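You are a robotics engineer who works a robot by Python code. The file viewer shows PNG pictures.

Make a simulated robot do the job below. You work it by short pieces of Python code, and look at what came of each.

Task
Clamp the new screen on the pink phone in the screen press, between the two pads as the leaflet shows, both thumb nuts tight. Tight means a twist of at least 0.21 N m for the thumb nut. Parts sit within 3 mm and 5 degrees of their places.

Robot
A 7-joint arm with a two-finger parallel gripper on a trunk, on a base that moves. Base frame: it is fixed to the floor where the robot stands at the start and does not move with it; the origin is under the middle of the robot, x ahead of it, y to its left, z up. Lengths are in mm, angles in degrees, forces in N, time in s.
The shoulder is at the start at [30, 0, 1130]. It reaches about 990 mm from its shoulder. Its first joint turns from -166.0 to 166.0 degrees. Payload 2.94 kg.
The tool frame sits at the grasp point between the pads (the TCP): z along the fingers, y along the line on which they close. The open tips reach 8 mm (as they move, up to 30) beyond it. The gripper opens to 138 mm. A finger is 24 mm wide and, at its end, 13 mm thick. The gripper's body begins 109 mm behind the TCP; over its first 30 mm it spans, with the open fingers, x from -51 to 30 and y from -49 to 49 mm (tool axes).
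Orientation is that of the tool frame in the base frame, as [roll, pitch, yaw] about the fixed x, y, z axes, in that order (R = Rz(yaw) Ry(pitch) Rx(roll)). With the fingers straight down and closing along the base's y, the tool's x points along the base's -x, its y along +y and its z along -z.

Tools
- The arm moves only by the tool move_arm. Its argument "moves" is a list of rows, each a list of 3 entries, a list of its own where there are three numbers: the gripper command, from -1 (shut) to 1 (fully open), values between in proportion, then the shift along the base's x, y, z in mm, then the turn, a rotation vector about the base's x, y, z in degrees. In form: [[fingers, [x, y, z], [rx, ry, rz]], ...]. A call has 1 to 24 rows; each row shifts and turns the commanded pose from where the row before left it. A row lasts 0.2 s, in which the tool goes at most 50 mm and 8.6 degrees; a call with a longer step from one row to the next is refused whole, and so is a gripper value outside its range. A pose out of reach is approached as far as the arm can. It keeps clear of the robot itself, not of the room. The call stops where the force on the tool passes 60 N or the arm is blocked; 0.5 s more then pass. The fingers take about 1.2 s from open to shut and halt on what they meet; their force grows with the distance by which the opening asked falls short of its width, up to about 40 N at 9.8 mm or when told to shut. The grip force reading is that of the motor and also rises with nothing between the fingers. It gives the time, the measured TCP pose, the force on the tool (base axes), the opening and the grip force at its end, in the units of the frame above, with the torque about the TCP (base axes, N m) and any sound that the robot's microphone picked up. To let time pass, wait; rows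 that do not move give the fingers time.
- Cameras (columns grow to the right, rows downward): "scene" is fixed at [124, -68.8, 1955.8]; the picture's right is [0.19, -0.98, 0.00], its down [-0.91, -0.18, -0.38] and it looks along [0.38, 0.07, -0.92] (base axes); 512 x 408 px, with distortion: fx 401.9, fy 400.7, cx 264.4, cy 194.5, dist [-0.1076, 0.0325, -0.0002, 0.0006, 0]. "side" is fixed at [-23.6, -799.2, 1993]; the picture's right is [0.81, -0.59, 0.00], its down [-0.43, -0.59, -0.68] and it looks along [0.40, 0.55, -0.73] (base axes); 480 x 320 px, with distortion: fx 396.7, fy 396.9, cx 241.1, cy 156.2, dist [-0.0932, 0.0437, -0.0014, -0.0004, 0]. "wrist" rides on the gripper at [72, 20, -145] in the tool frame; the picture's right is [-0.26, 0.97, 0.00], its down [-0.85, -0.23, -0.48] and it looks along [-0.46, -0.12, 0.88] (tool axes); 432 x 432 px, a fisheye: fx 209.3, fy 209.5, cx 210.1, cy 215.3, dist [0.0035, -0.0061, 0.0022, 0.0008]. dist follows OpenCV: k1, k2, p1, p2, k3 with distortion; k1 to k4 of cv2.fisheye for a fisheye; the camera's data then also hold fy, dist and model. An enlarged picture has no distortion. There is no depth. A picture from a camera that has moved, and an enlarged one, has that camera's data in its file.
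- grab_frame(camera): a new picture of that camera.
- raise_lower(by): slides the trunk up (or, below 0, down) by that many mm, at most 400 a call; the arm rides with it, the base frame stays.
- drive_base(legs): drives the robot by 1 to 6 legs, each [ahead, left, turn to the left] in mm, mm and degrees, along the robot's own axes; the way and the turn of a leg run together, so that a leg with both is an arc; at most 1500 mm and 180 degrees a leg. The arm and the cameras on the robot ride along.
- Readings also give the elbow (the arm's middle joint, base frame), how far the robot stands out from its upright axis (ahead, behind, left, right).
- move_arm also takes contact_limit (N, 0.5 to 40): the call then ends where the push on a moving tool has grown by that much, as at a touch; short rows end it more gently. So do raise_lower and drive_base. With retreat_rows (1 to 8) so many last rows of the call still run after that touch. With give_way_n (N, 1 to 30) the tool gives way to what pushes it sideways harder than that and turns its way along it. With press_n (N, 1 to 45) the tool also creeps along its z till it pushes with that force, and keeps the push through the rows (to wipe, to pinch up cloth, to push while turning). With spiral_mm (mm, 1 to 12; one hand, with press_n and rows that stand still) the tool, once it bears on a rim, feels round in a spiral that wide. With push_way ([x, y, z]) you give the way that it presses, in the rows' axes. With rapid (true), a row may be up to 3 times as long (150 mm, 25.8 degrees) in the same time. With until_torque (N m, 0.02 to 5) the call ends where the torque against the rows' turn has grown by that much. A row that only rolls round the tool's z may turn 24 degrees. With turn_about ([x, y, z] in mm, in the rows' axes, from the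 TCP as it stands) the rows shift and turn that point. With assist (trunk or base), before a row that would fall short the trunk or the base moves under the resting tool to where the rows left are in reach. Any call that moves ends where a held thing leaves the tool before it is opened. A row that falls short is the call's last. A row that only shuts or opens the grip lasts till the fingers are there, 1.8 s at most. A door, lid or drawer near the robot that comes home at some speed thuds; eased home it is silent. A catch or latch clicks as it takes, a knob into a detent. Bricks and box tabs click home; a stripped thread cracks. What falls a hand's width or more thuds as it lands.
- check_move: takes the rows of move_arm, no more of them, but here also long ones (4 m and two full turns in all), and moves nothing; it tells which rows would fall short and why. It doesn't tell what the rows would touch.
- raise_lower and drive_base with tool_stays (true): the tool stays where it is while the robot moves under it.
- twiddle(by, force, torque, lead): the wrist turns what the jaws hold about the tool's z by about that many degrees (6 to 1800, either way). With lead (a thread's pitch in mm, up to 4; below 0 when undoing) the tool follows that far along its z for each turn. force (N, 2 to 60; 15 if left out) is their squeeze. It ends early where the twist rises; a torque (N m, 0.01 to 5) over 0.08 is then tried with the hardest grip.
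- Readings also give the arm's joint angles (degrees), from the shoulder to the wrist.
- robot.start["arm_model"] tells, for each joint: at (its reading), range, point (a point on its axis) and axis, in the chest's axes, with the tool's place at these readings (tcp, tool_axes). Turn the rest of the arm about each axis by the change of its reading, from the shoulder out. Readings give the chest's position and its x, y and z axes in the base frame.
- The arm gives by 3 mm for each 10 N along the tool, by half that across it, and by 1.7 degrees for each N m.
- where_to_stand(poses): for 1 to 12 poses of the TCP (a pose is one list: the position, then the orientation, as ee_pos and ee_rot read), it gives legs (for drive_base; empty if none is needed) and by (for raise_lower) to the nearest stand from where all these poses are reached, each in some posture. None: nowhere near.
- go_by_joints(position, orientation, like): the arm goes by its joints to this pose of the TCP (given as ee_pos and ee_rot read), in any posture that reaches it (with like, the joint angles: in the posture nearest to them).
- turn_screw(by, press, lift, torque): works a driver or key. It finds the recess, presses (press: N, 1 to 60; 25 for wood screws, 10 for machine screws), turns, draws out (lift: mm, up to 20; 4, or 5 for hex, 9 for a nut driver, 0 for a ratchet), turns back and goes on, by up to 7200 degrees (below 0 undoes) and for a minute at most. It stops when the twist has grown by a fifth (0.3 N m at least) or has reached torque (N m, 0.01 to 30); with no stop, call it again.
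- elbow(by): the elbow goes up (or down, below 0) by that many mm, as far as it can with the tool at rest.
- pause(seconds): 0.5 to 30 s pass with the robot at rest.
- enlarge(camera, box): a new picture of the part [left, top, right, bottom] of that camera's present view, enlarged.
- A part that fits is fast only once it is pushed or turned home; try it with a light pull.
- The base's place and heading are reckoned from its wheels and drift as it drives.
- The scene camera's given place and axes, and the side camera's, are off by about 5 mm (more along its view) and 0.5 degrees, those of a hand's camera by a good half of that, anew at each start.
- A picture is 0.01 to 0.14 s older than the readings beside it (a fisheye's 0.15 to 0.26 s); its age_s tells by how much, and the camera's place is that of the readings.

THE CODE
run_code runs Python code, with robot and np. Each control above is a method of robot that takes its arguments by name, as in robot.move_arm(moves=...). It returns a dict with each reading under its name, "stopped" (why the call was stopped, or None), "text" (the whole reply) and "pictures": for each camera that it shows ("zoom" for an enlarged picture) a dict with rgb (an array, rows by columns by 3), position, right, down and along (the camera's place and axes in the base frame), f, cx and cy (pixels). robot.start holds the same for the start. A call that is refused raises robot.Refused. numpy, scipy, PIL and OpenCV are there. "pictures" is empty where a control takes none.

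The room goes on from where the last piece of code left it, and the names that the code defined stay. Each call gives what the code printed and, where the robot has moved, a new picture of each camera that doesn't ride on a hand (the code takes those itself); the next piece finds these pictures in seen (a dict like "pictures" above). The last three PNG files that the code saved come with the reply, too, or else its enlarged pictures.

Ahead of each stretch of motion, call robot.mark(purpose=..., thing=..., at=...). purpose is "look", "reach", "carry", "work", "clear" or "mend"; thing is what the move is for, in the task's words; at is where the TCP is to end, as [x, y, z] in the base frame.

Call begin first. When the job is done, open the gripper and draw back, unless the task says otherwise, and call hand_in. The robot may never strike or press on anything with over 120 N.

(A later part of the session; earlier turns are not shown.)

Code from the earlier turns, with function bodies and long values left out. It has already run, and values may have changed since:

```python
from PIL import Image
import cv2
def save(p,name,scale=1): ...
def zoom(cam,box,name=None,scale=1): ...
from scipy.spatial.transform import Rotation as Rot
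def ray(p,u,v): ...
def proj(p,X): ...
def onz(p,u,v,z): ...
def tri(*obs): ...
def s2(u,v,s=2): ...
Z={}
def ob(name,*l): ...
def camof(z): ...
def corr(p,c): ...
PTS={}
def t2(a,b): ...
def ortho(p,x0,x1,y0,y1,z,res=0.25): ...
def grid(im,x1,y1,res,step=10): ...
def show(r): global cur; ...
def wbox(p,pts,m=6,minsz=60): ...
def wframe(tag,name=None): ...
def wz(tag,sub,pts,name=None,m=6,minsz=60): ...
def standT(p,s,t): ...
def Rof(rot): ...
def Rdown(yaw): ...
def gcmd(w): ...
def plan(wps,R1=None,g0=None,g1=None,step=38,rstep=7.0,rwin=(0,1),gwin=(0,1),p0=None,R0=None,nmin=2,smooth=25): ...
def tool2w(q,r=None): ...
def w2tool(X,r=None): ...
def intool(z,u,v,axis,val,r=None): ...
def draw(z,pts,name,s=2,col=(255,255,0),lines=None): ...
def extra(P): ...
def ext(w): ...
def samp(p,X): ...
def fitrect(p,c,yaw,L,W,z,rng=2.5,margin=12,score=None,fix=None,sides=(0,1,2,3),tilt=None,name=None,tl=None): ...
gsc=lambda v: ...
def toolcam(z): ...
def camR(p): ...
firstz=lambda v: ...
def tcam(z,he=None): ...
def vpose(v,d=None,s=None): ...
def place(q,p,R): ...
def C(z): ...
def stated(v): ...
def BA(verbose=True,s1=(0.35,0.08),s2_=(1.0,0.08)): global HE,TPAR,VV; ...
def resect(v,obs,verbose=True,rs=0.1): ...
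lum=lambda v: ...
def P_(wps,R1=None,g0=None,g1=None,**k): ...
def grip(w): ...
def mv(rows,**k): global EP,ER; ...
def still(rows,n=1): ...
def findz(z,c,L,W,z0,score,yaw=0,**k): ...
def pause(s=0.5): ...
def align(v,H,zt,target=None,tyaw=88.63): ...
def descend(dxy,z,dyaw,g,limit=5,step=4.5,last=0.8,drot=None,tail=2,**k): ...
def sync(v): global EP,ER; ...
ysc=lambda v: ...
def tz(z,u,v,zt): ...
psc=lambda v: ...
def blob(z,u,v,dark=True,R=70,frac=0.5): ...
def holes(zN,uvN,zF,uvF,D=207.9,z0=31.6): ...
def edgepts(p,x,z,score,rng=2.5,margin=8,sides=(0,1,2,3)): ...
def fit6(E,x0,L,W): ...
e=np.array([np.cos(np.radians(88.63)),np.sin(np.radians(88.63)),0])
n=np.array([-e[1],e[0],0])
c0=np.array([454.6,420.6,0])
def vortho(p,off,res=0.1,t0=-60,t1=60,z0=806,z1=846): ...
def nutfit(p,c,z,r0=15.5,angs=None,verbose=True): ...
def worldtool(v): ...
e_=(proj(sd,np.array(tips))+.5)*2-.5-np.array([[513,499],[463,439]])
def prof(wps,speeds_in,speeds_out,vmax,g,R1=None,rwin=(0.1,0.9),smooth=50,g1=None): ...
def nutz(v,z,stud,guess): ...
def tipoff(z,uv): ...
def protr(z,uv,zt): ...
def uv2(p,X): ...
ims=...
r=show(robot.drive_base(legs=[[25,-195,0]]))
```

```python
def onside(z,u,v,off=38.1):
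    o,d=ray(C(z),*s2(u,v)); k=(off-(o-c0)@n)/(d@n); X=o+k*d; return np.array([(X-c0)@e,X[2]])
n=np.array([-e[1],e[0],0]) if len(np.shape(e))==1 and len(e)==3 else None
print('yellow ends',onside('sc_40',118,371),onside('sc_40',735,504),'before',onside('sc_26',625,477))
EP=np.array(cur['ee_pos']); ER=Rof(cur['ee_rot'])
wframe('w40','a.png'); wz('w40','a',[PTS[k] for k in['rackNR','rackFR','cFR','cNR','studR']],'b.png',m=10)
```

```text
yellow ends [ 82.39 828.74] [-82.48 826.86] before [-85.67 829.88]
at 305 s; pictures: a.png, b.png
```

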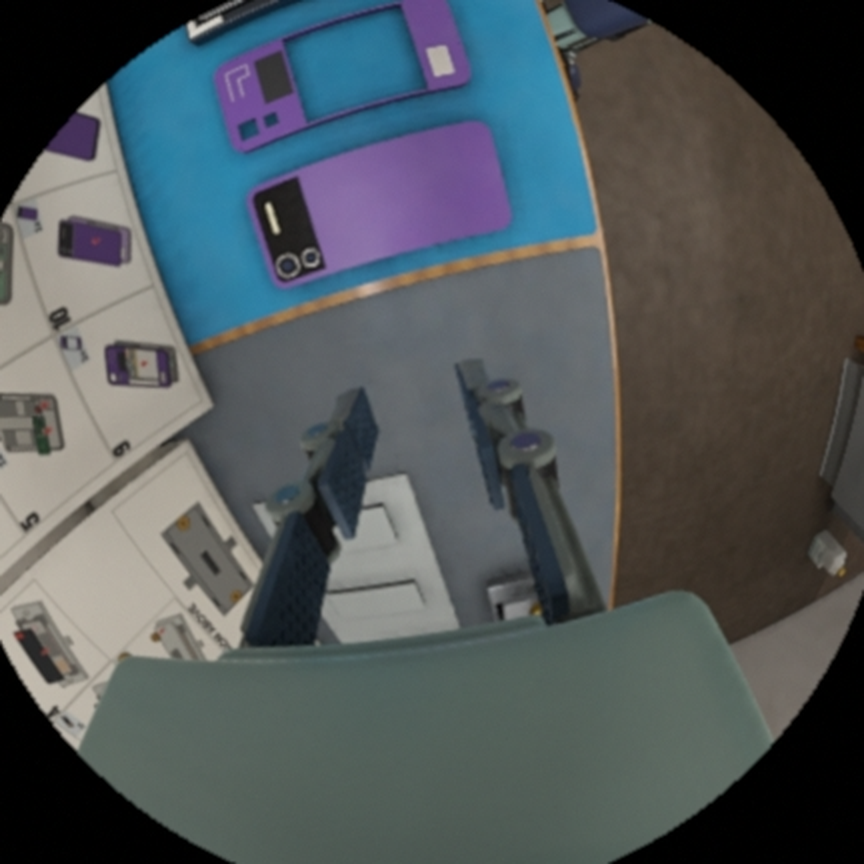

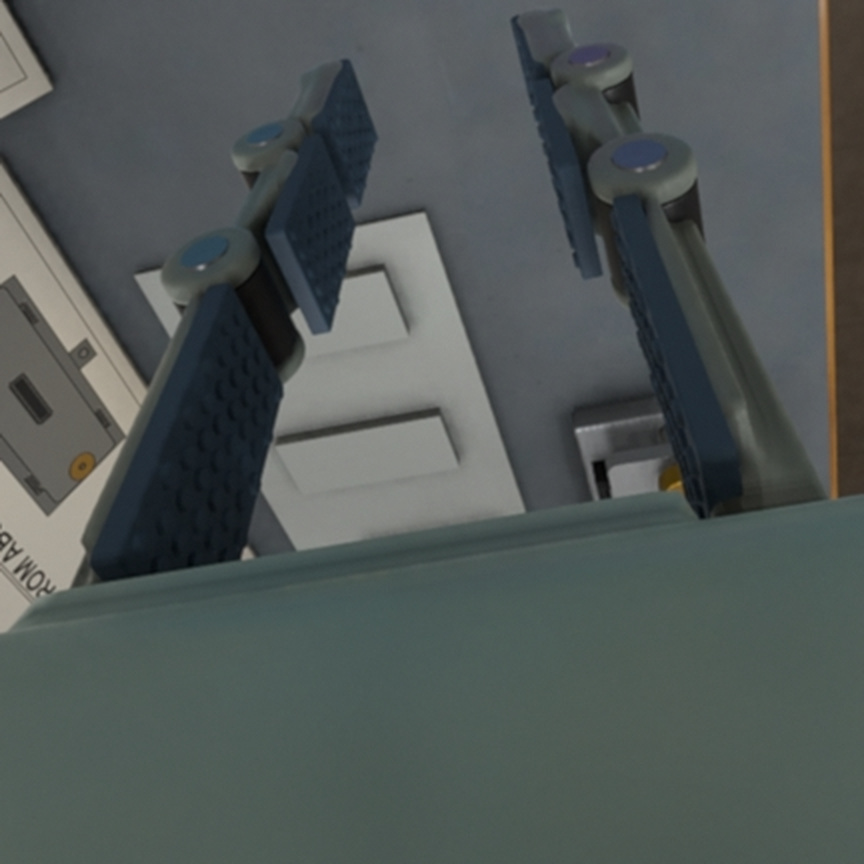

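```python
resect('w40',[('w40_a','rackNR',425,212),('w40_a','rackFR',134,274),('w40_a','cFR',574,427),('w40_all','lens1',288,265),('w40_all','lens2',311,257)],rs=0.3)
sync('w40'); OFF=EP-np.array(cur['ee_pos']); print('world - odometry',OFF)
NF=np.array([823.0,-427.0,812.6])
RT=Rot.from_euler('x',9,degrees=True)*Rdown(-91.2)
grasp=NF-RT.apply([0,0,21.7]); hov=grasp-RT.apply([0,0,42]); print(grasp,hov)
def handpts():
    P=[[x,y,z] for x in(-51,30) for y in(-55,0,55) for z in(-109,-150,-190)]+[[x,y,z] for x in(-14,14) for y in(-50,50) for z in(-60,-30)]+[[x,y,30] for x in(-12,12) for y in(-35,35)]
    for a in np.radians(np.arange(0,360,20)):
        P+=[[48*np.cos(a),48*np.sin(a),-215],[65*np.cos(a),65*np.sin(a),-250],[65*np.cos(a),65*np.sin(a),-300]]
    return np.array(P,float)
HP=handpts()
tri_=np.array([[665,801],[817,1070],[857,801]],float)
def clear(p,R):
    W=p+R.apply(HP); d2=np.array([max(0,-cv2.pointPolygonTest(tri_.astype(np.float32),(float(w[0]),float(w[2])),True)) for w in W])
    dy=np.maximum(0,-377-W[:,1]); return np.hypot(d2,dy).min(),905-W[:,0].max()
def pathclear(rows):
    p=EP.copy();R=ER;out=[]
    for g,d,w in rows: p=p+d;R=Rot.from_rotvec(np.radians(w))*R; out.append(clear(p,R))
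    return np.round(np.array(out).T)
rows=still(prof([[610,-410,945],[745,-480,920],hov],[6,18,34],[30,18,9,3],48,gcmd(42),R1=RT,rwin=(0.2,0.7),smooth=70),2)
print(len(rows)); print(pathclear(rows)); print(clear(grasp,RT))
print(robot.check_move(moves=rows+[[0,[float(v) for v in grasp-hov],[0,0,0]]])['text'])
```

```text
w40 offset [ 2.53  2.28  0.44  0.38 -0.05 -0.08] pose [498.23  37.48 945.54] stated [ 0.7  -0.4   1.13 -0.06 -0.12 -0.02] res [-0.5 -0.7 -0.3 -0.   0.6  0.3  0.2  0.3  0.4  0.3]
world - odometry [2.53 2.28 0.44]
[ 823.   -430.39  834.03] [ 823.   -436.96  875.52]
22
[[170. 166. 159. 149. 140. 131. 121. 112. 102.  93.  82.  63.  50.  59.  55.  51.  40.  32.  27.  26.  26.  26.]
 [341. 337. 329. 318. 307. 296. 286. 275. 264. 253. 241. 219. 187. 148. 107.  66.  41.  27.  20.  18.  18.  18.]]
(np.float64(18.947274528675564), np.float64(17.765155205973997))
every row is in reach
at 305 s; pictures: scene, side
```

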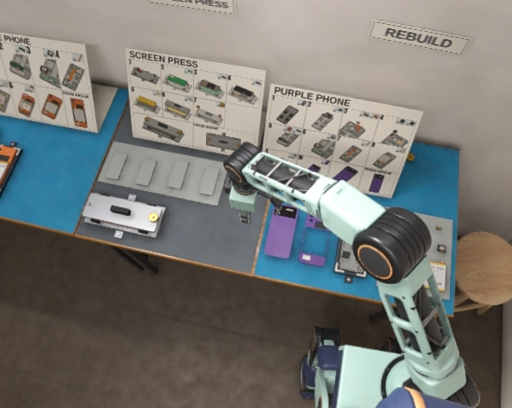

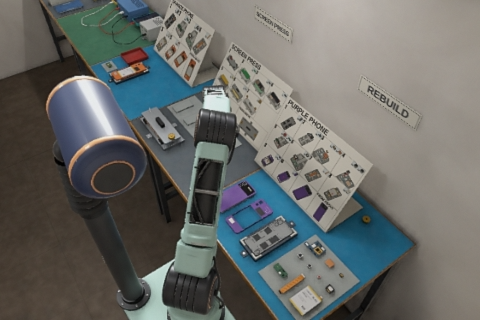

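```python
def intool2(z,v,u,vv,axis,val):
    p,R=vpose(v); o,d=ray(C(z),*s2(u,vv)); o=R.T@(o-p); d=R.T@d; return o+d*(val-o[axis])/d[axis]
for u,v in[(470,378),(735,265),(790,160),(510,275)]: print(intool2('sd_30','w30',u+e_.mean(0)[0],v+e_.mean(0)[1],0,30))
for u,v in[(520,172),(705,190),(480,100),(788,90)]: print(intool2('sd_30','w30',u+e_.mean(0)[0],v+e_.mean(0)[1],0,0))
uv=proj(C('sc_all'),EP+[0,0,240]); Z['sc_w']=zoom('scene',[int(uv[0]-50),int(uv[1]-40),int(uv[0]+50),int(uv[1]+40)],'a.png',2)
pts=[EP+ER.apply([r_*np.cos(a),r_*np.sin(a),-272]) for a in np.radians(np.arange(0,360,15)) for r_ in(50,65)]
draw('sc_w',pts,'a.png')
```

```text
[  30.     50.15 -121.78]
[  30.    -40.3  -123.37]
[  30.    -39.59 -177.78]
[  30.     53.44 -177.77]
[   0.     25.55 -168.5 ]
[   0.    -58.24 -108.38]
[   0.     54.07 -220.36]
[   0.    -72.25 -152.06]
at 305 s; pictures: a.png
```

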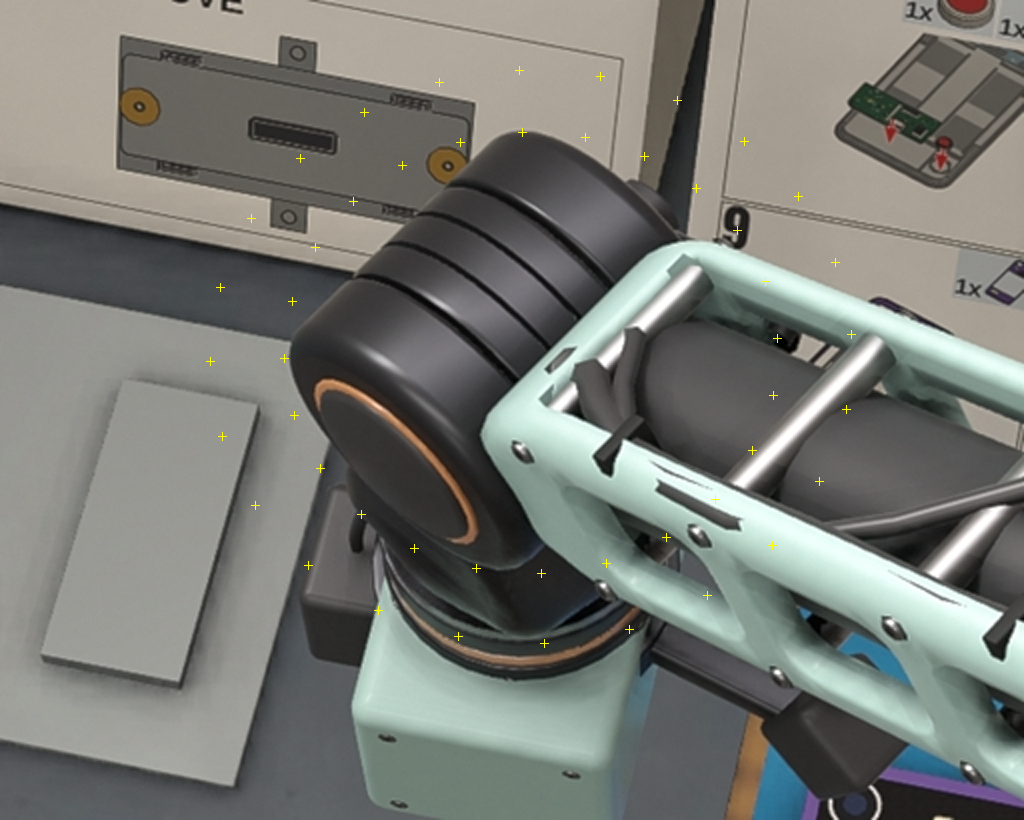

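```python
robot.mark(purpose='reach',thing='thumb nut',at=[float(v) for v in grasp-OFF])
r=mv(rows); print(r['joint angles'],r['elbow'])
wframe('w41','a.png'); wz('w41','n',[tool2w([0,0,63])],'b.png',minsz=72)
Z['sd_41']=zoom('side',[310,130,460,250],'c.png',2)
```

```text
t 309.9 pos [820.8, -440.6, 875.0] rot [179.7, 8.6, -91.3] F [1.1, -0.6, 0.6] T [0.01, 0.0, -0.02] w 41.1 gf 0.1 stopped None
   est [ 823.   -436.96  875.52] [179.81   9.   -91.21]
[9.9, 71.7, 15.5, 36.0, -6.2, 73.7, -91.6] [472.6, -469.0, 1210.2]
at 310 s; pictures: scene, side, a.png, b.png, c.png
```

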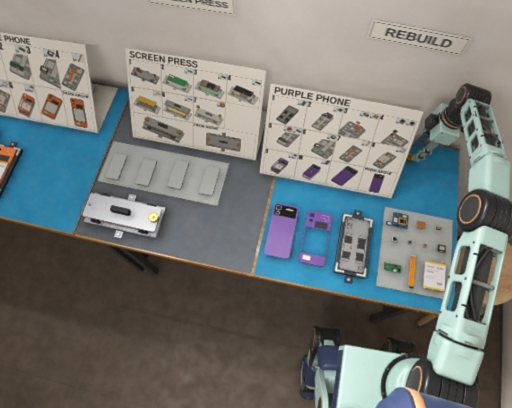

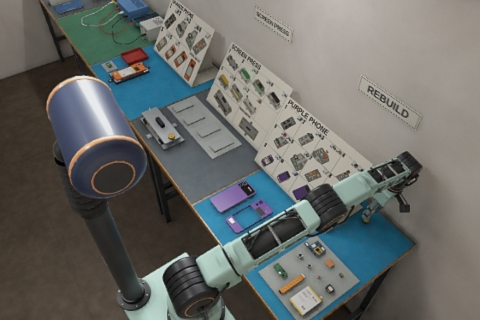

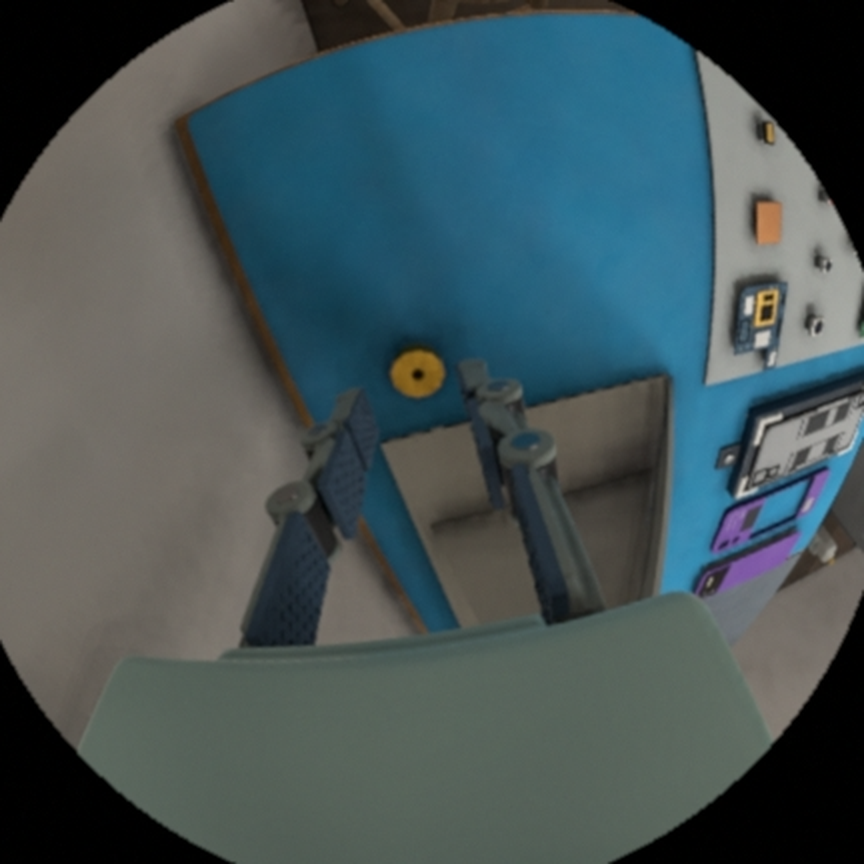

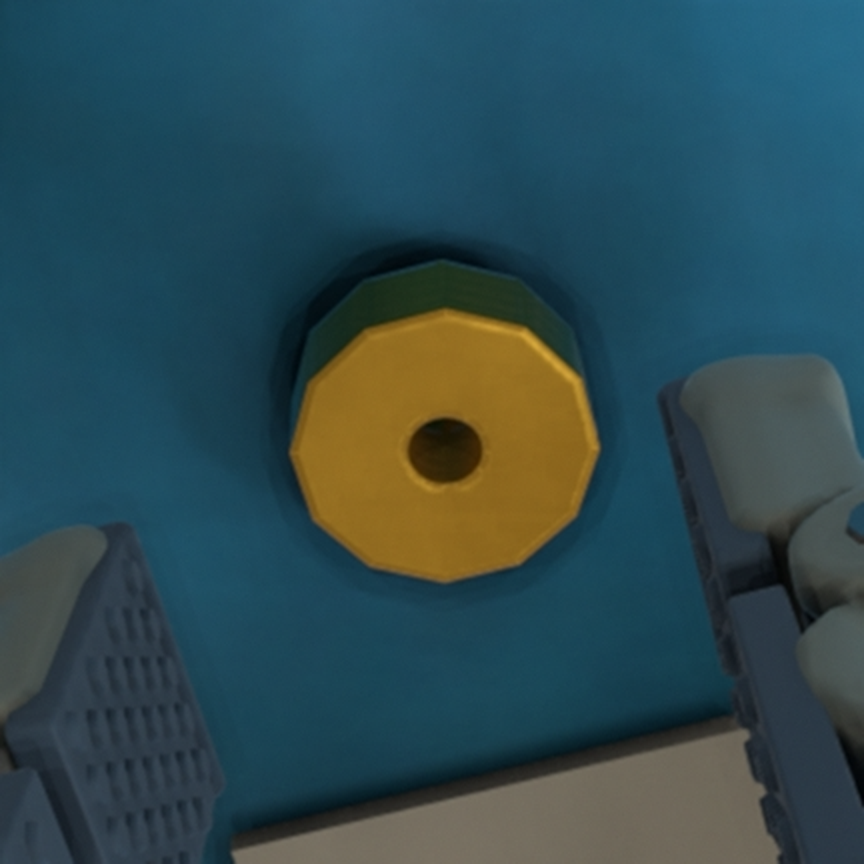

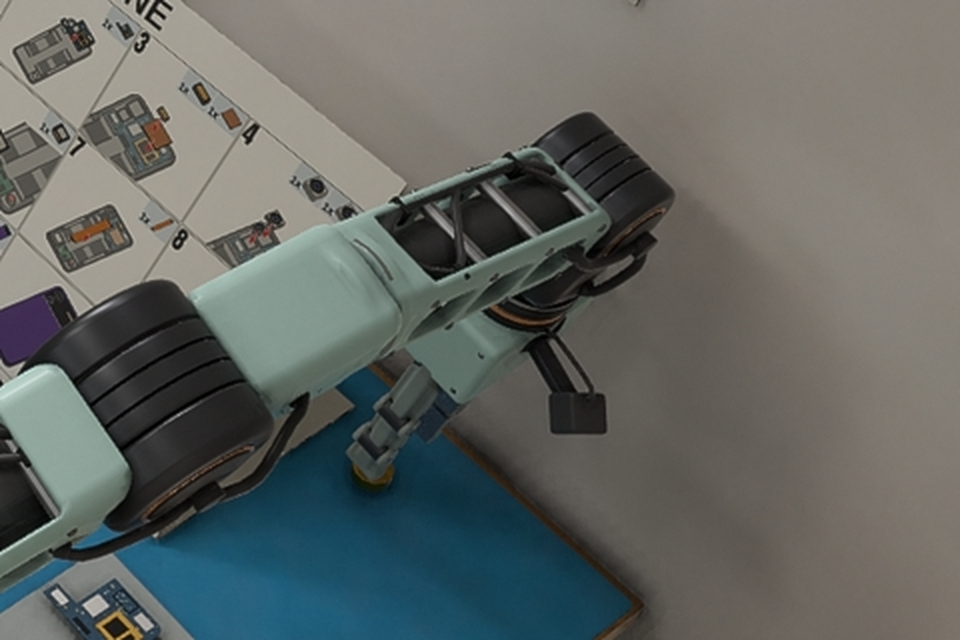

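```python
p,R=vpose('w41')
for zz in (811.6,812.6,813.6):
    x=nutfit(C('w41_n'),onz(C('w41_n'),*s2(445,450),zz),zz,r0=13.6); print('  in tool',R.T@(np.r_[x[:2],zz]-p))
print('leaflet foot',onz(C('w41_all'),*s2(670,376),803),onz(C('w41_all'),*s2(381,444),803))
print('first nut for comparison'); nutfit(tcam('w30_n'),[-3,-0.6],55.5,r0=13.6)
```

```text
nut [ 820.39 -429.95   13.74   -1.38] inliers 180 180
  in tool [-1.04  0.31 64.28]
nut [ 820.27 -430.49   13.67   -1.39] inliers 180 180
  in tool [-0.65  0.43 63.21]
nut [ 820.15 -431.03   13.6    -1.39] inliers 180 180
  in tool [-0.26  0.54 62.14]
leaflet foot [ 666.18 -381.69  803.  ] [ 856.91 -386.02  803.  ]
first nut for comparison
nut [-3.09 -0.78 13.65  0.19] inliers 180 180
at 310 s; pictures: none, as the robot has not moved
```

```python
ER=Rof(cur['ee_rot']); d=ER.apply([0.15,0.45,41.3]); print(clear(EP+d,ER))
robot.mark(purpose='reach',thing='thumb nut',at=[float(v) for v in np.array(cur['ee_pos'])+d])
r=mv(still(P_([EP+d],None,gcmd(42),gcmd(39),step=11),1))
GG=gcmd(19); r=grip(19)
wframe('w42'); wz('w42','n',[tool2w([0,0,21])],'b.png',minsz=72)
p,R=vpose('w42'); x=nutfit(C('w42_n'),onz(C('w42_n'),*s2(425,420),812.6),p[2]-21.4,r0=13.6); print(R.T@(np.r_[x[:2],p[2]-21.4]-p))
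```

```text
(np.float64(18.613803646689462), np.float64(17.72721515552405))
t 311.7 pos [819.8, -435.9, 833.9] rot [179.6, 8.6, -91.3] F [-0.6, -0.8, 0.0] T [0.02, 0.02, 0.03] w 39.2 gf 0.0 stopped None
   est [ 822.47 -430.92  834.66] [179.7   8.6 -91.3]
t 312.4 pos [819.9, -435.8, 833.9] rot [179.6, 8.6, -91.3] F [0.5, -0.4, -0.3] T [0.01, -0.03, -0.01] w 26.0 gf 25.5 stopped None
   est [ 822.47 -430.92  834.66] [179.7   8.6 -91.3]
nut [ 820.05 -430.94   13.7    -9.18] inliers 141 180
[-1.61 -0.19 21.89]
at 312 s; pictures: scene, side, b.png
```

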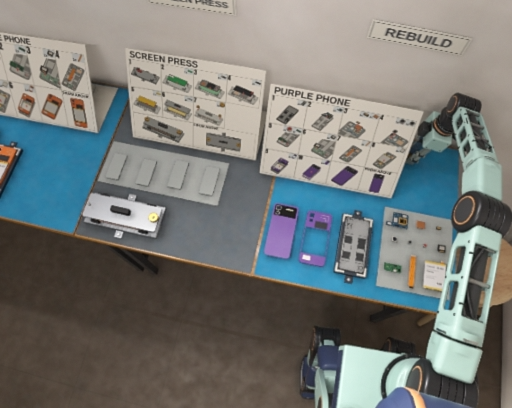

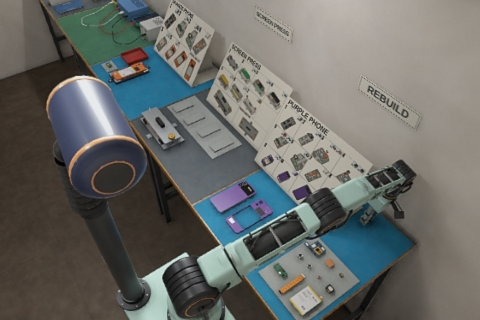

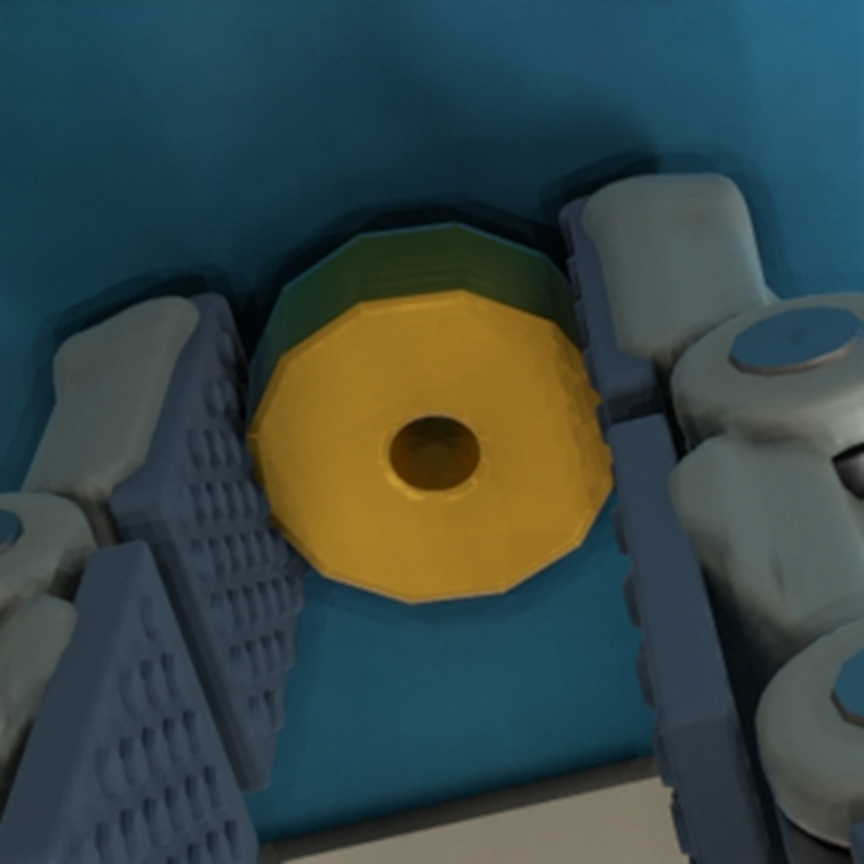

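```python
robot.mark(purpose='carry',thing='thumb nut',at=[455,520,885])
up=EP-ER.apply([0,0,55])
rows=prof([up,[745,-482,920],[600,-440,935],[510,-330,935]],[2,6,14,26,38],[30,16,5],46,GG,smooth=50)
print(len(rows)); print(pathclear(rows))
r=mv(rows)
assert r['stopped'] is None and 25<r['grip_width']<28
wframe('w43'); wz('w43','n',[tool2w([0,0,21])],'b.png',minsz=72)
r=show(robot.drive_base(legs=[[-50,660,0]])); print(r['text'])
```

```text
15
[[ 19.  20.  22.  30.  46.  62.  67.  69.  73.  87. 106. 127. 144. 152. 155.]
 [ 18.  18.  18.  25.  51.  87. 127. 167. 206. 242. 272. 298. 317. 327. 330.]]
t 315.7 pos [508.9, -332.5, 933.9] rot [179.7, 8.6, -91.3] F [0.0, 0.5, -0.6] T [-0.03, 0.02, 0.01] w 26.0 gf 25.1 stopped None
   est [ 510. -330.  935.] [179.7   8.6 -91.3]
t 321.9 pos [452.9, 333.0, 933.8] rot [179.6, 8.6, -91.3] F [0.3, 0.6, -1.2] T [-0.02, -0.02, -0.04] w 26.0 gf 24.5 stopped None
time_s: 321.9
ee_pos: [452.9, 333.0, 933.8]
ee_rot: [179.6, 8.6, -91.3]
wrist_force: [0.3, 0.6, -1.2]
wrist_torque: [-0.02, -0.02, -0.04]
grip_width: 26.0
grip_force: 24.5
joint angles: [13.3, 19.6, 22.6, 124.6, 2.1, 36.1, -82.2]
elbow: [220.1, 224.3, 1457.2]
trunk travel left (down, up): [-350.0, 104.0]
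robot x, y, heading: [42.3, 246.1, 0.6]
stands out: [459.0, 283.0, 283.0, 283.0]
chest position: [42.7, 245.5, 1129.0]
chest axes: [[1.0, 0.0062, 0.0002], [-0.0062, 1.0, -0.0001], [-0.0002, 0.0001, 1.0]]
at 322 s; pictures: scene, side, b.png
```

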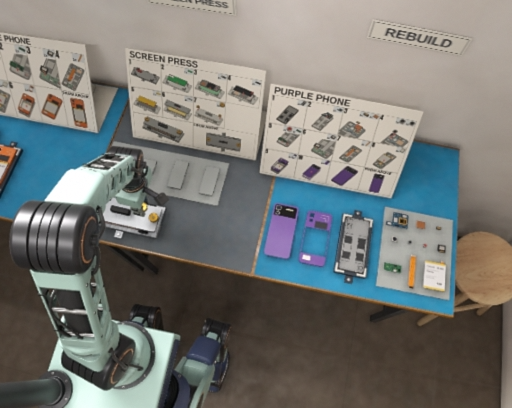

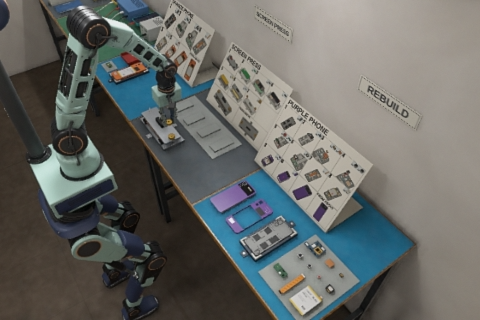

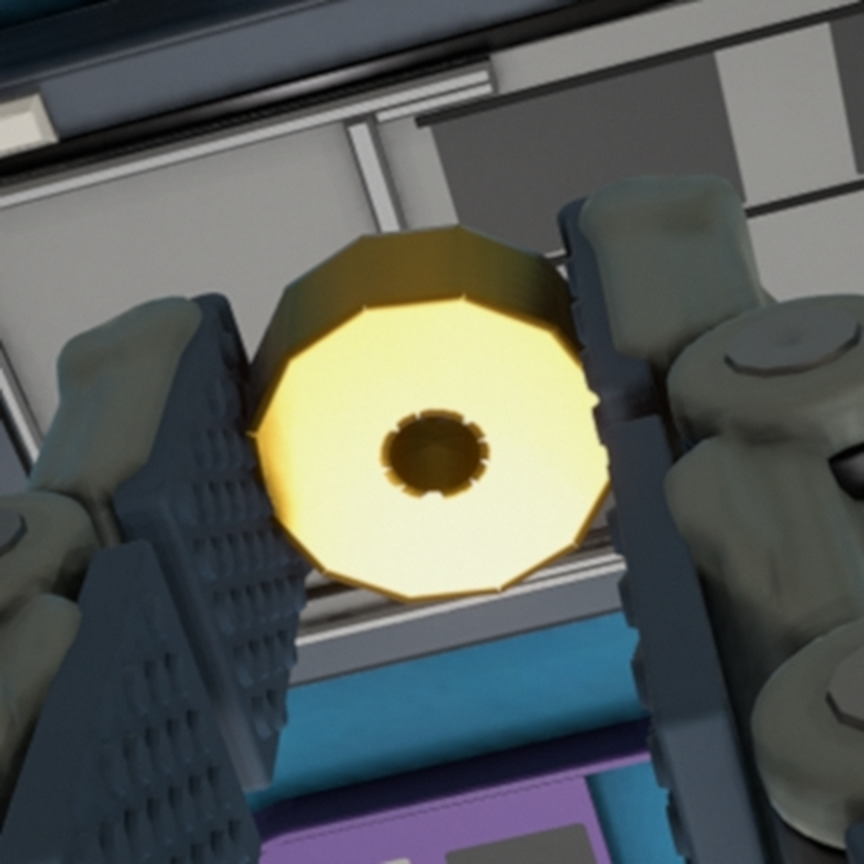

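```python
wframe('w44','a.png'); wz('w44','p',[PTS[k] for k in['cFR','cNR','studR','bolt','boltN','studL','cNL','rackNL']],'b.png',m=8); wz('w44','n',[tool2w([0,0,21])],'c.png',minsz=72)
```

```text
at 322 s; pictures: a.png, b.png, c.png
```

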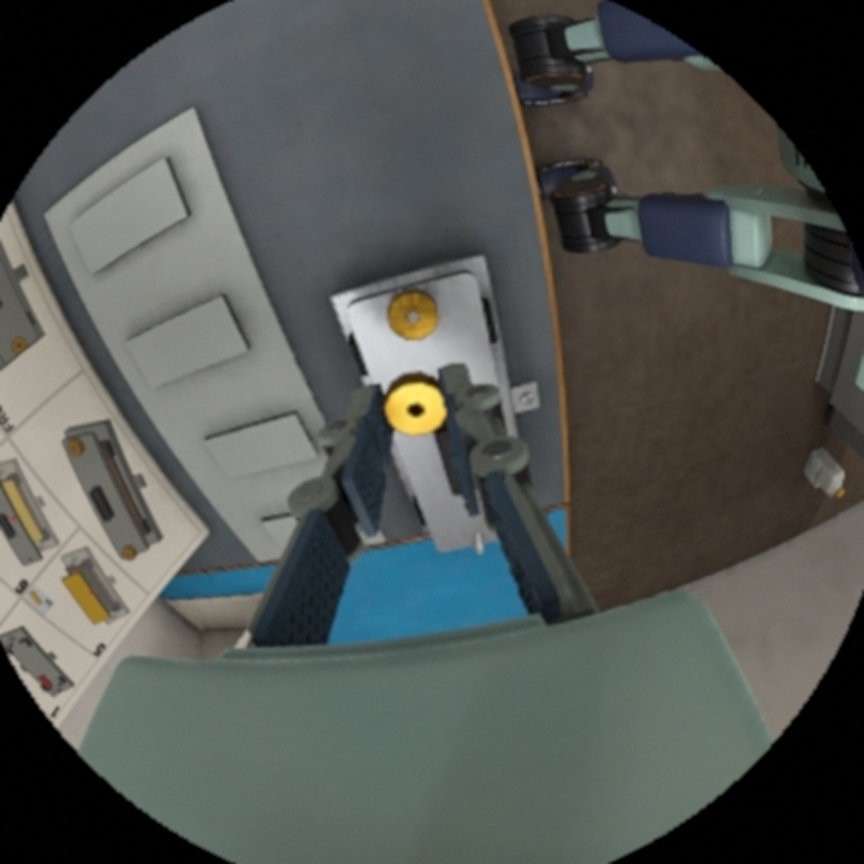

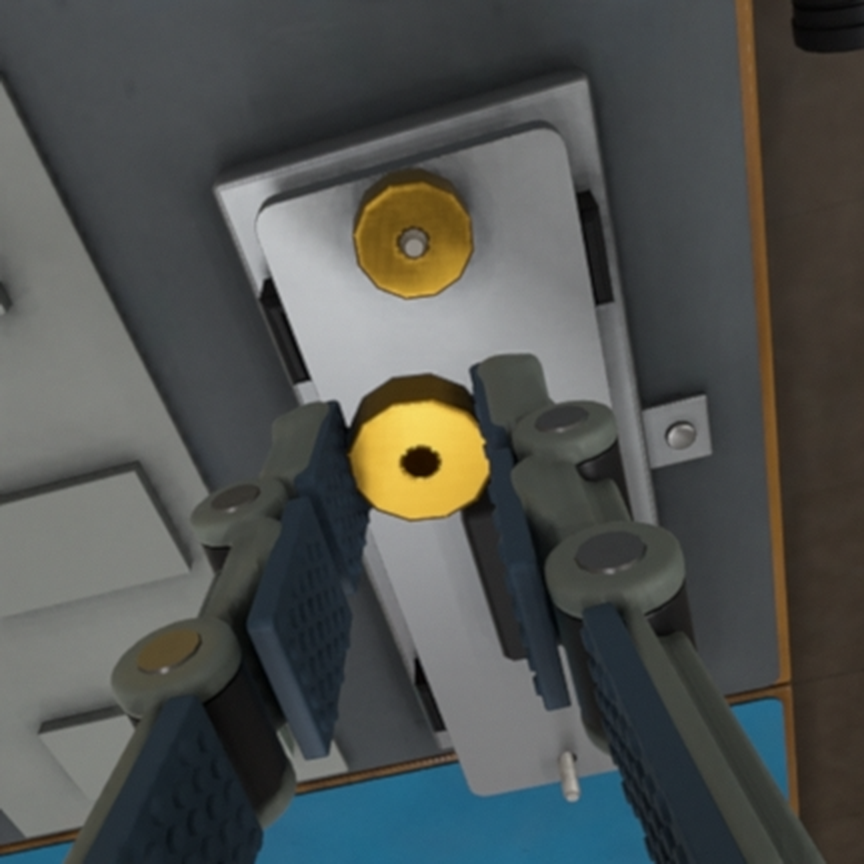

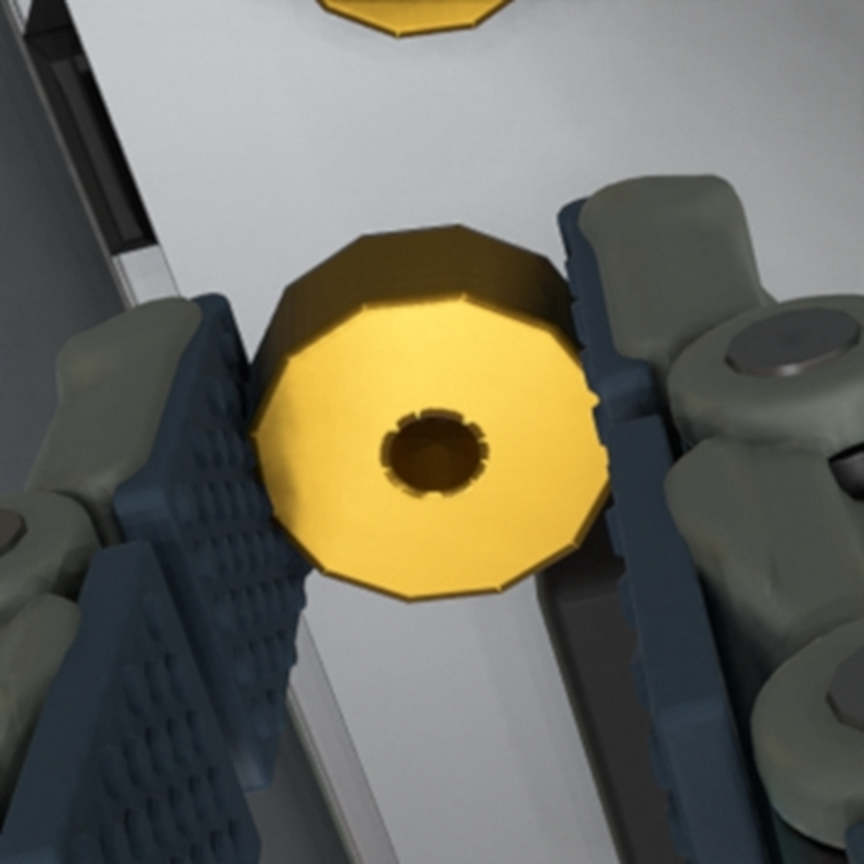

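```python
resect('w44',[('w44_p','cFR',214,189),('w44_p','cNR',587,78),('w44_p','boltN',681,436),('w44_p','studR',413,245),('w44_p','studL',572,795),('w44_p','rackNL',348,770),('w44_all','rackNR',193,109),('w44_all','rackFR',45,216)],rs=0.3)
sync('w44'); OFF=EP-np.array(cur['ee_pos']); print('world - odometry',OFF,ER.as_euler('xyz',degrees=True))
Z['sd_44']=zoom('side',[146,106,194,138],'a.png',2)
Z['sc_44']=zoom('scene',[108,182,183,242],'b.png',2)
```

```text
w44 offset [ 5.16 -1.42  0.67 -0.02 -0.03 -0.42] pose [458.06 331.58 934.47] stated [ 0.7   1.39 -0.46  0.08 -0.13  0.17] res [ 0.2 -1.  -1.5  0.5 -0.  -0.7  0.1  0.7  0.4  0.6  0.2 -0.1  0.4 -0.8 -0.2 -0.4]
world - odometry [ 5.16 -1.42  0.67] [179.63   8.59 -91.71]
at 322 s; pictures: a.png, b.png
```

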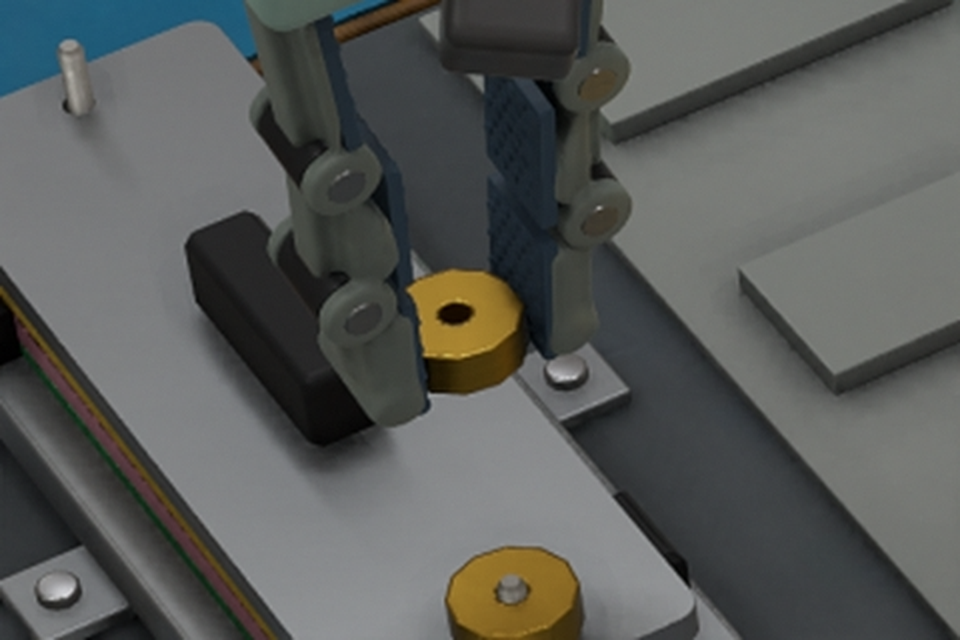

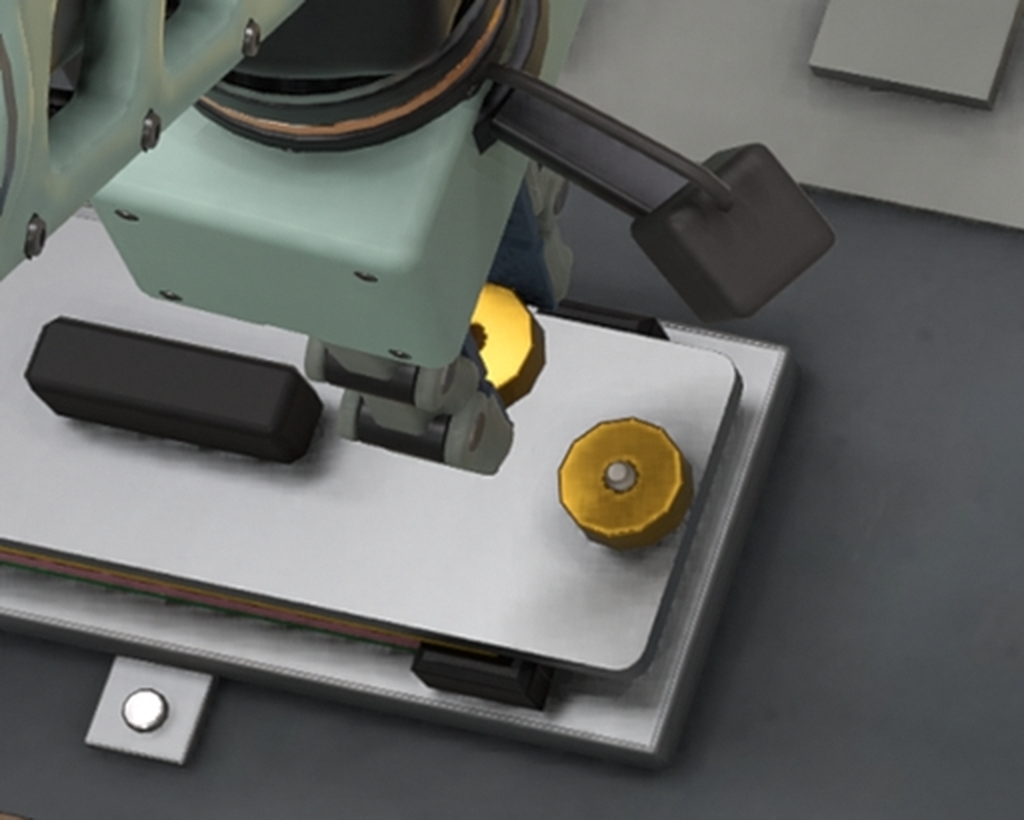

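```python
X,err=tri((C('sd_44'),*s2(455,313)),(C('w44_n'),*s2(434,453))); print(X,err,ER.inv().apply(X-EP))
o_,d_=ray(tcam('w44_n'),*s2(434,453)); NUT=o_+d_*(21.3-o_[2])/d_[2]; print(NUT)
YO=Rot.from_euler('z',0.42,degrees=True)   # world -> odometry
def mvw(rows,**k):
    """rows given in world axes"""
    global EP,ER
    p0,R0=EP.copy(),ER
    r=show(robot.move_arm(moves=[[g,[float(v) for v in YO.apply(d)],[float(v) for v in YO.apply(w)]] for g,d,w in rows],**k))
    for g,d,w in rows: EP=EP+np.array(d); ER=Rot.from_rotvec(np.radians(w))*ER
    print('   est',EP,ER.as_euler('xyz',degrees=True), r.get('mean force')); return r
tgt=PTS['studL']+[0,0,13.5+4]-ER.apply(NUT); print(tgt)
robot.mark(purpose='carry',thing='thumb nut',at=[float(v) for v in tgt-OFF-[0,0,16]])
rows=still(P_([[tgt[0],tgt[1]-6,925],tgt],None,GG,step=36,smooth=25),3); print(len(rows))
r=mvw(rows)
wframe('w45'); wz('w45','p',[PTS[k] for k in['bolt','boltN','studL','cNL','cFL','rackNL']],'b.png',m=12); wz('w45','n',[tool2w([0,0,21])],'c.png',minsz=72)
Z['sd_45']=zoom('side',[128,94,176,126],'a.png',2)
```

```text
[458.23 336.59 912.89] [0.10360024853615427, 0.1036002485358859] [-1.73 -0.17 22.08]
[-1.31 -0.14 21.3 ]
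[456.95 520.04 894.84]
11
t 324.2 pos [450.9, 522.7, 893.7] rot [179.6, 8.6, -91.3] F [0.1, -0.1, -0.3] T [-0.01, -0.02, 0.01] w 26.0 gf 24.8 stopped None
   est [456.95 520.04 894.84] [179.63   8.59 -91.71] [0.09, -0.04, -0.26]
at 324 s; pictures: scene, side, b.png, c.png, a.png
```

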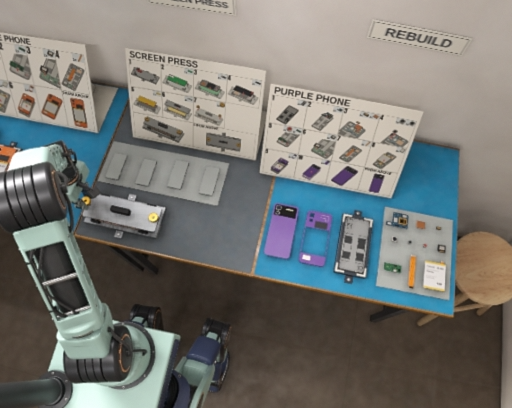

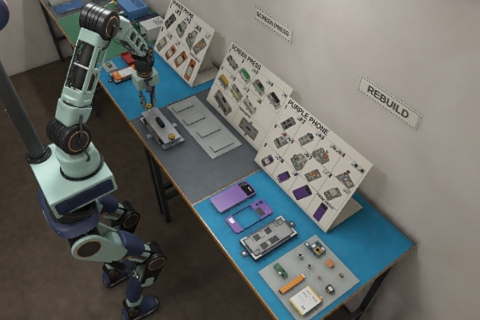

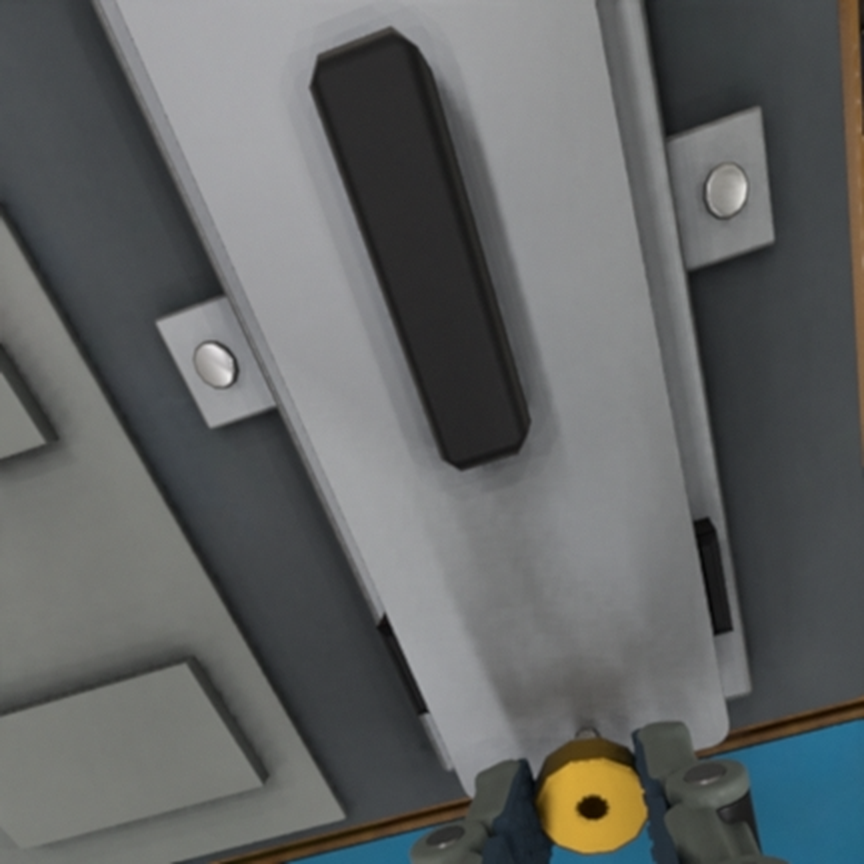

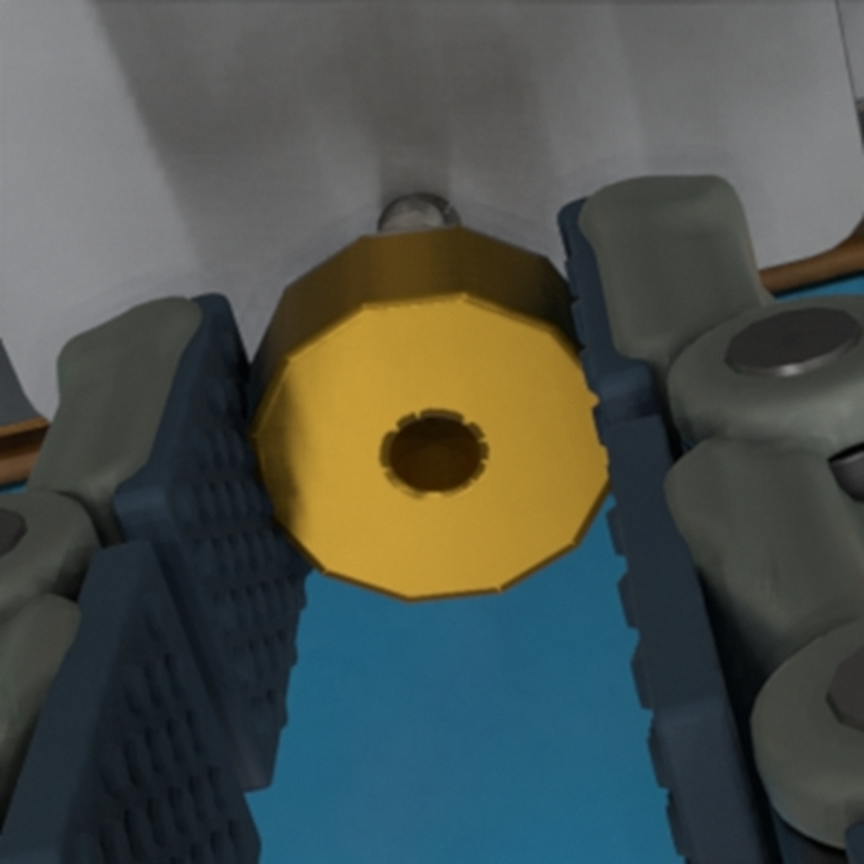

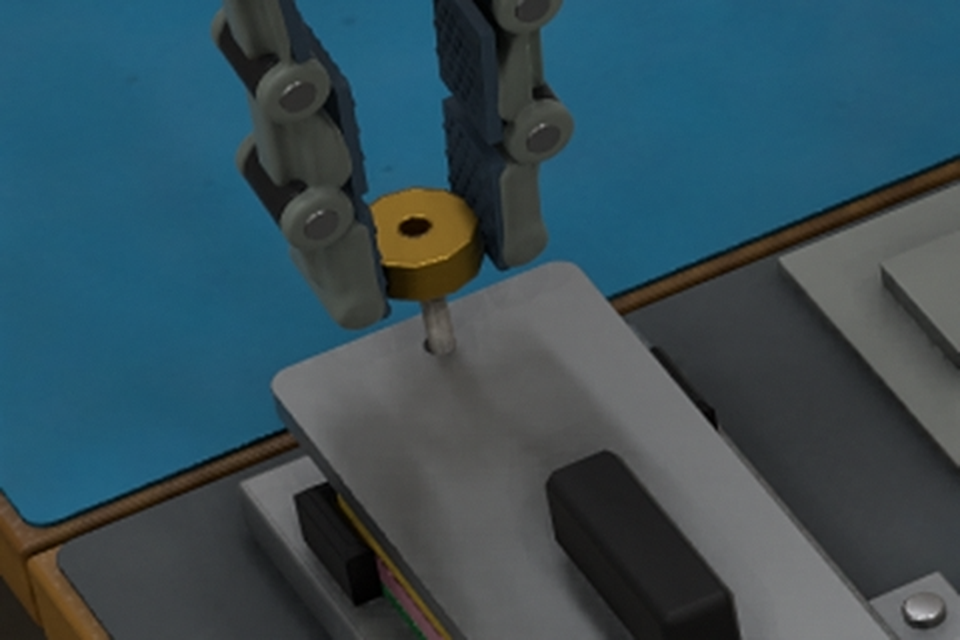

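```python
resect('w45',[('w45_p','boltN',727,190),('w45_p','bolt',215,364),('w45_p','cNL',751,692),('w45_p','cFL',448,769),('w45_p','rackNL',346,818)],rs=0.3)
wz('w45','R',[PTS['studR']],'a.png',minsz=72)
sync('w45'); print(ER.as_euler('xyz',degrees=True))
X,err=tri((C('sd_45'),*s2(415,226)),(C('w45_n'),*s2(434,453))); print(X,err,ER.inv().apply(X-EP))
print('by hand',EP+ER.apply(NUT),'stud',PTS['studL'])
print('stud foot in side picture',(proj(C('sd_45'),PTS['studL']-[0,0,17.2])+.5)*2-.5,'hand picture',(proj(C('w45_n'),PTS['studL']-[0,0,17.2])+.5)*2-.5)
```

```text
w45 offset [ 5.49 -2.18 -0.05  0.21  0.01 -0.33] pose [456.39 520.52 893.65] stated [ 2.27 -0.29 -0.46  0.06 -0.24  0.11] res [ 0.1 -0.3  0.6 -0.  -0.4 -0.1 -0.4  0.7  0.  -0. ]
[179.59   8.81 -91.63]
[456.44 524.92 873.04] [0.024813449188527566, 0.02481344918865305] [-1.2  -0.08 21.04]
by hand [456.5  525.07 872.8 ] stud [457.08 524.51 856.48]
stud foot in side picture [442.92 342.18] hand picture [412.05 230.32]
at 324 s; pictures: a.png
```

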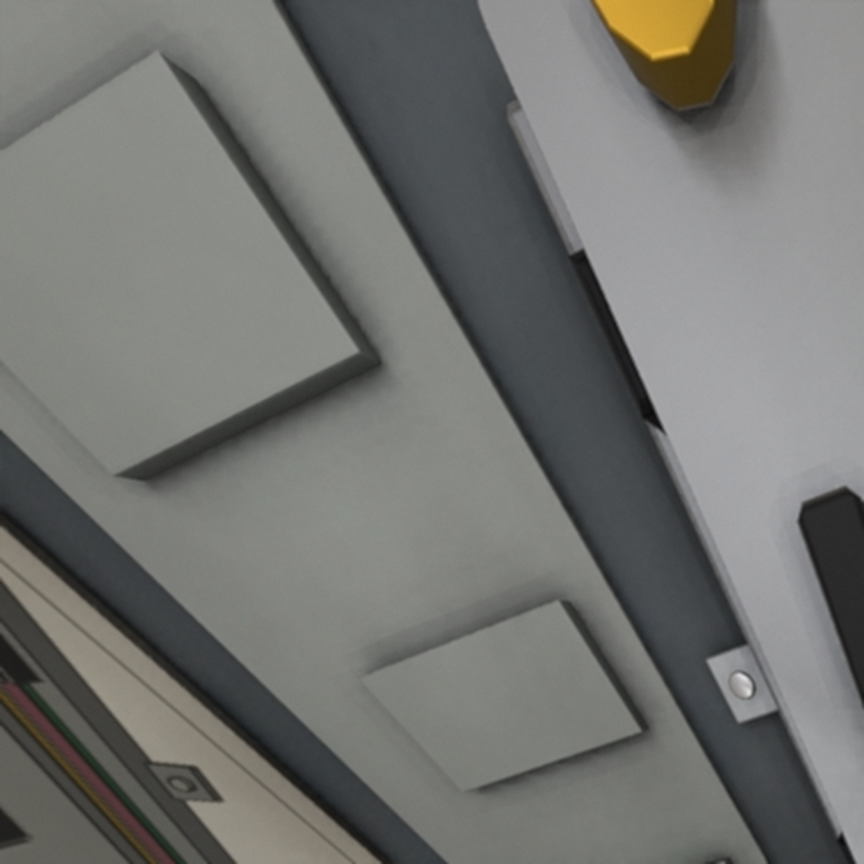

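```python
rows=[[GG,[0.6,-0.5,-1.2],[0,0,0]]]+[[GG,[0,0,-d],[0,0,0]] for d in (1.5,1.5,2,2,2,2,1.5,1.2,1,.8,.8,.8,.8,.8)]
r=mvw(still(rows,3),contact_limit=4)
wframe('w46'); wz('w46','p',[PTS[k]-OFF for k in['bolt','boltN','studL','cNL','cFL','rackNL']],'b.png',m=12); wz('w46','n',[tool2w([0,0,21])],'c.png',minsz=72)
Z['sd_46']=zoom('side',[128,94,176,126],'a.png',2)
```

```text
t 325.7 pos [451.9, 521.5, 890.6] rot [179.6, 8.6, -91.3] F [0.4, -0.2, 0.5] T [0.02, 0.0, 0.02] w 26.0 gf 25.1 stopped stopped in row 5: the force on the tool changed by as much as was asked; the commanded pose now lies on the row's line, as far along as the tool got
   est [456.99 520.02 873.75] [179.59   8.81 -91.63] None
at 326 s; pictures: scene, side, b.png, c.png, a.png
```

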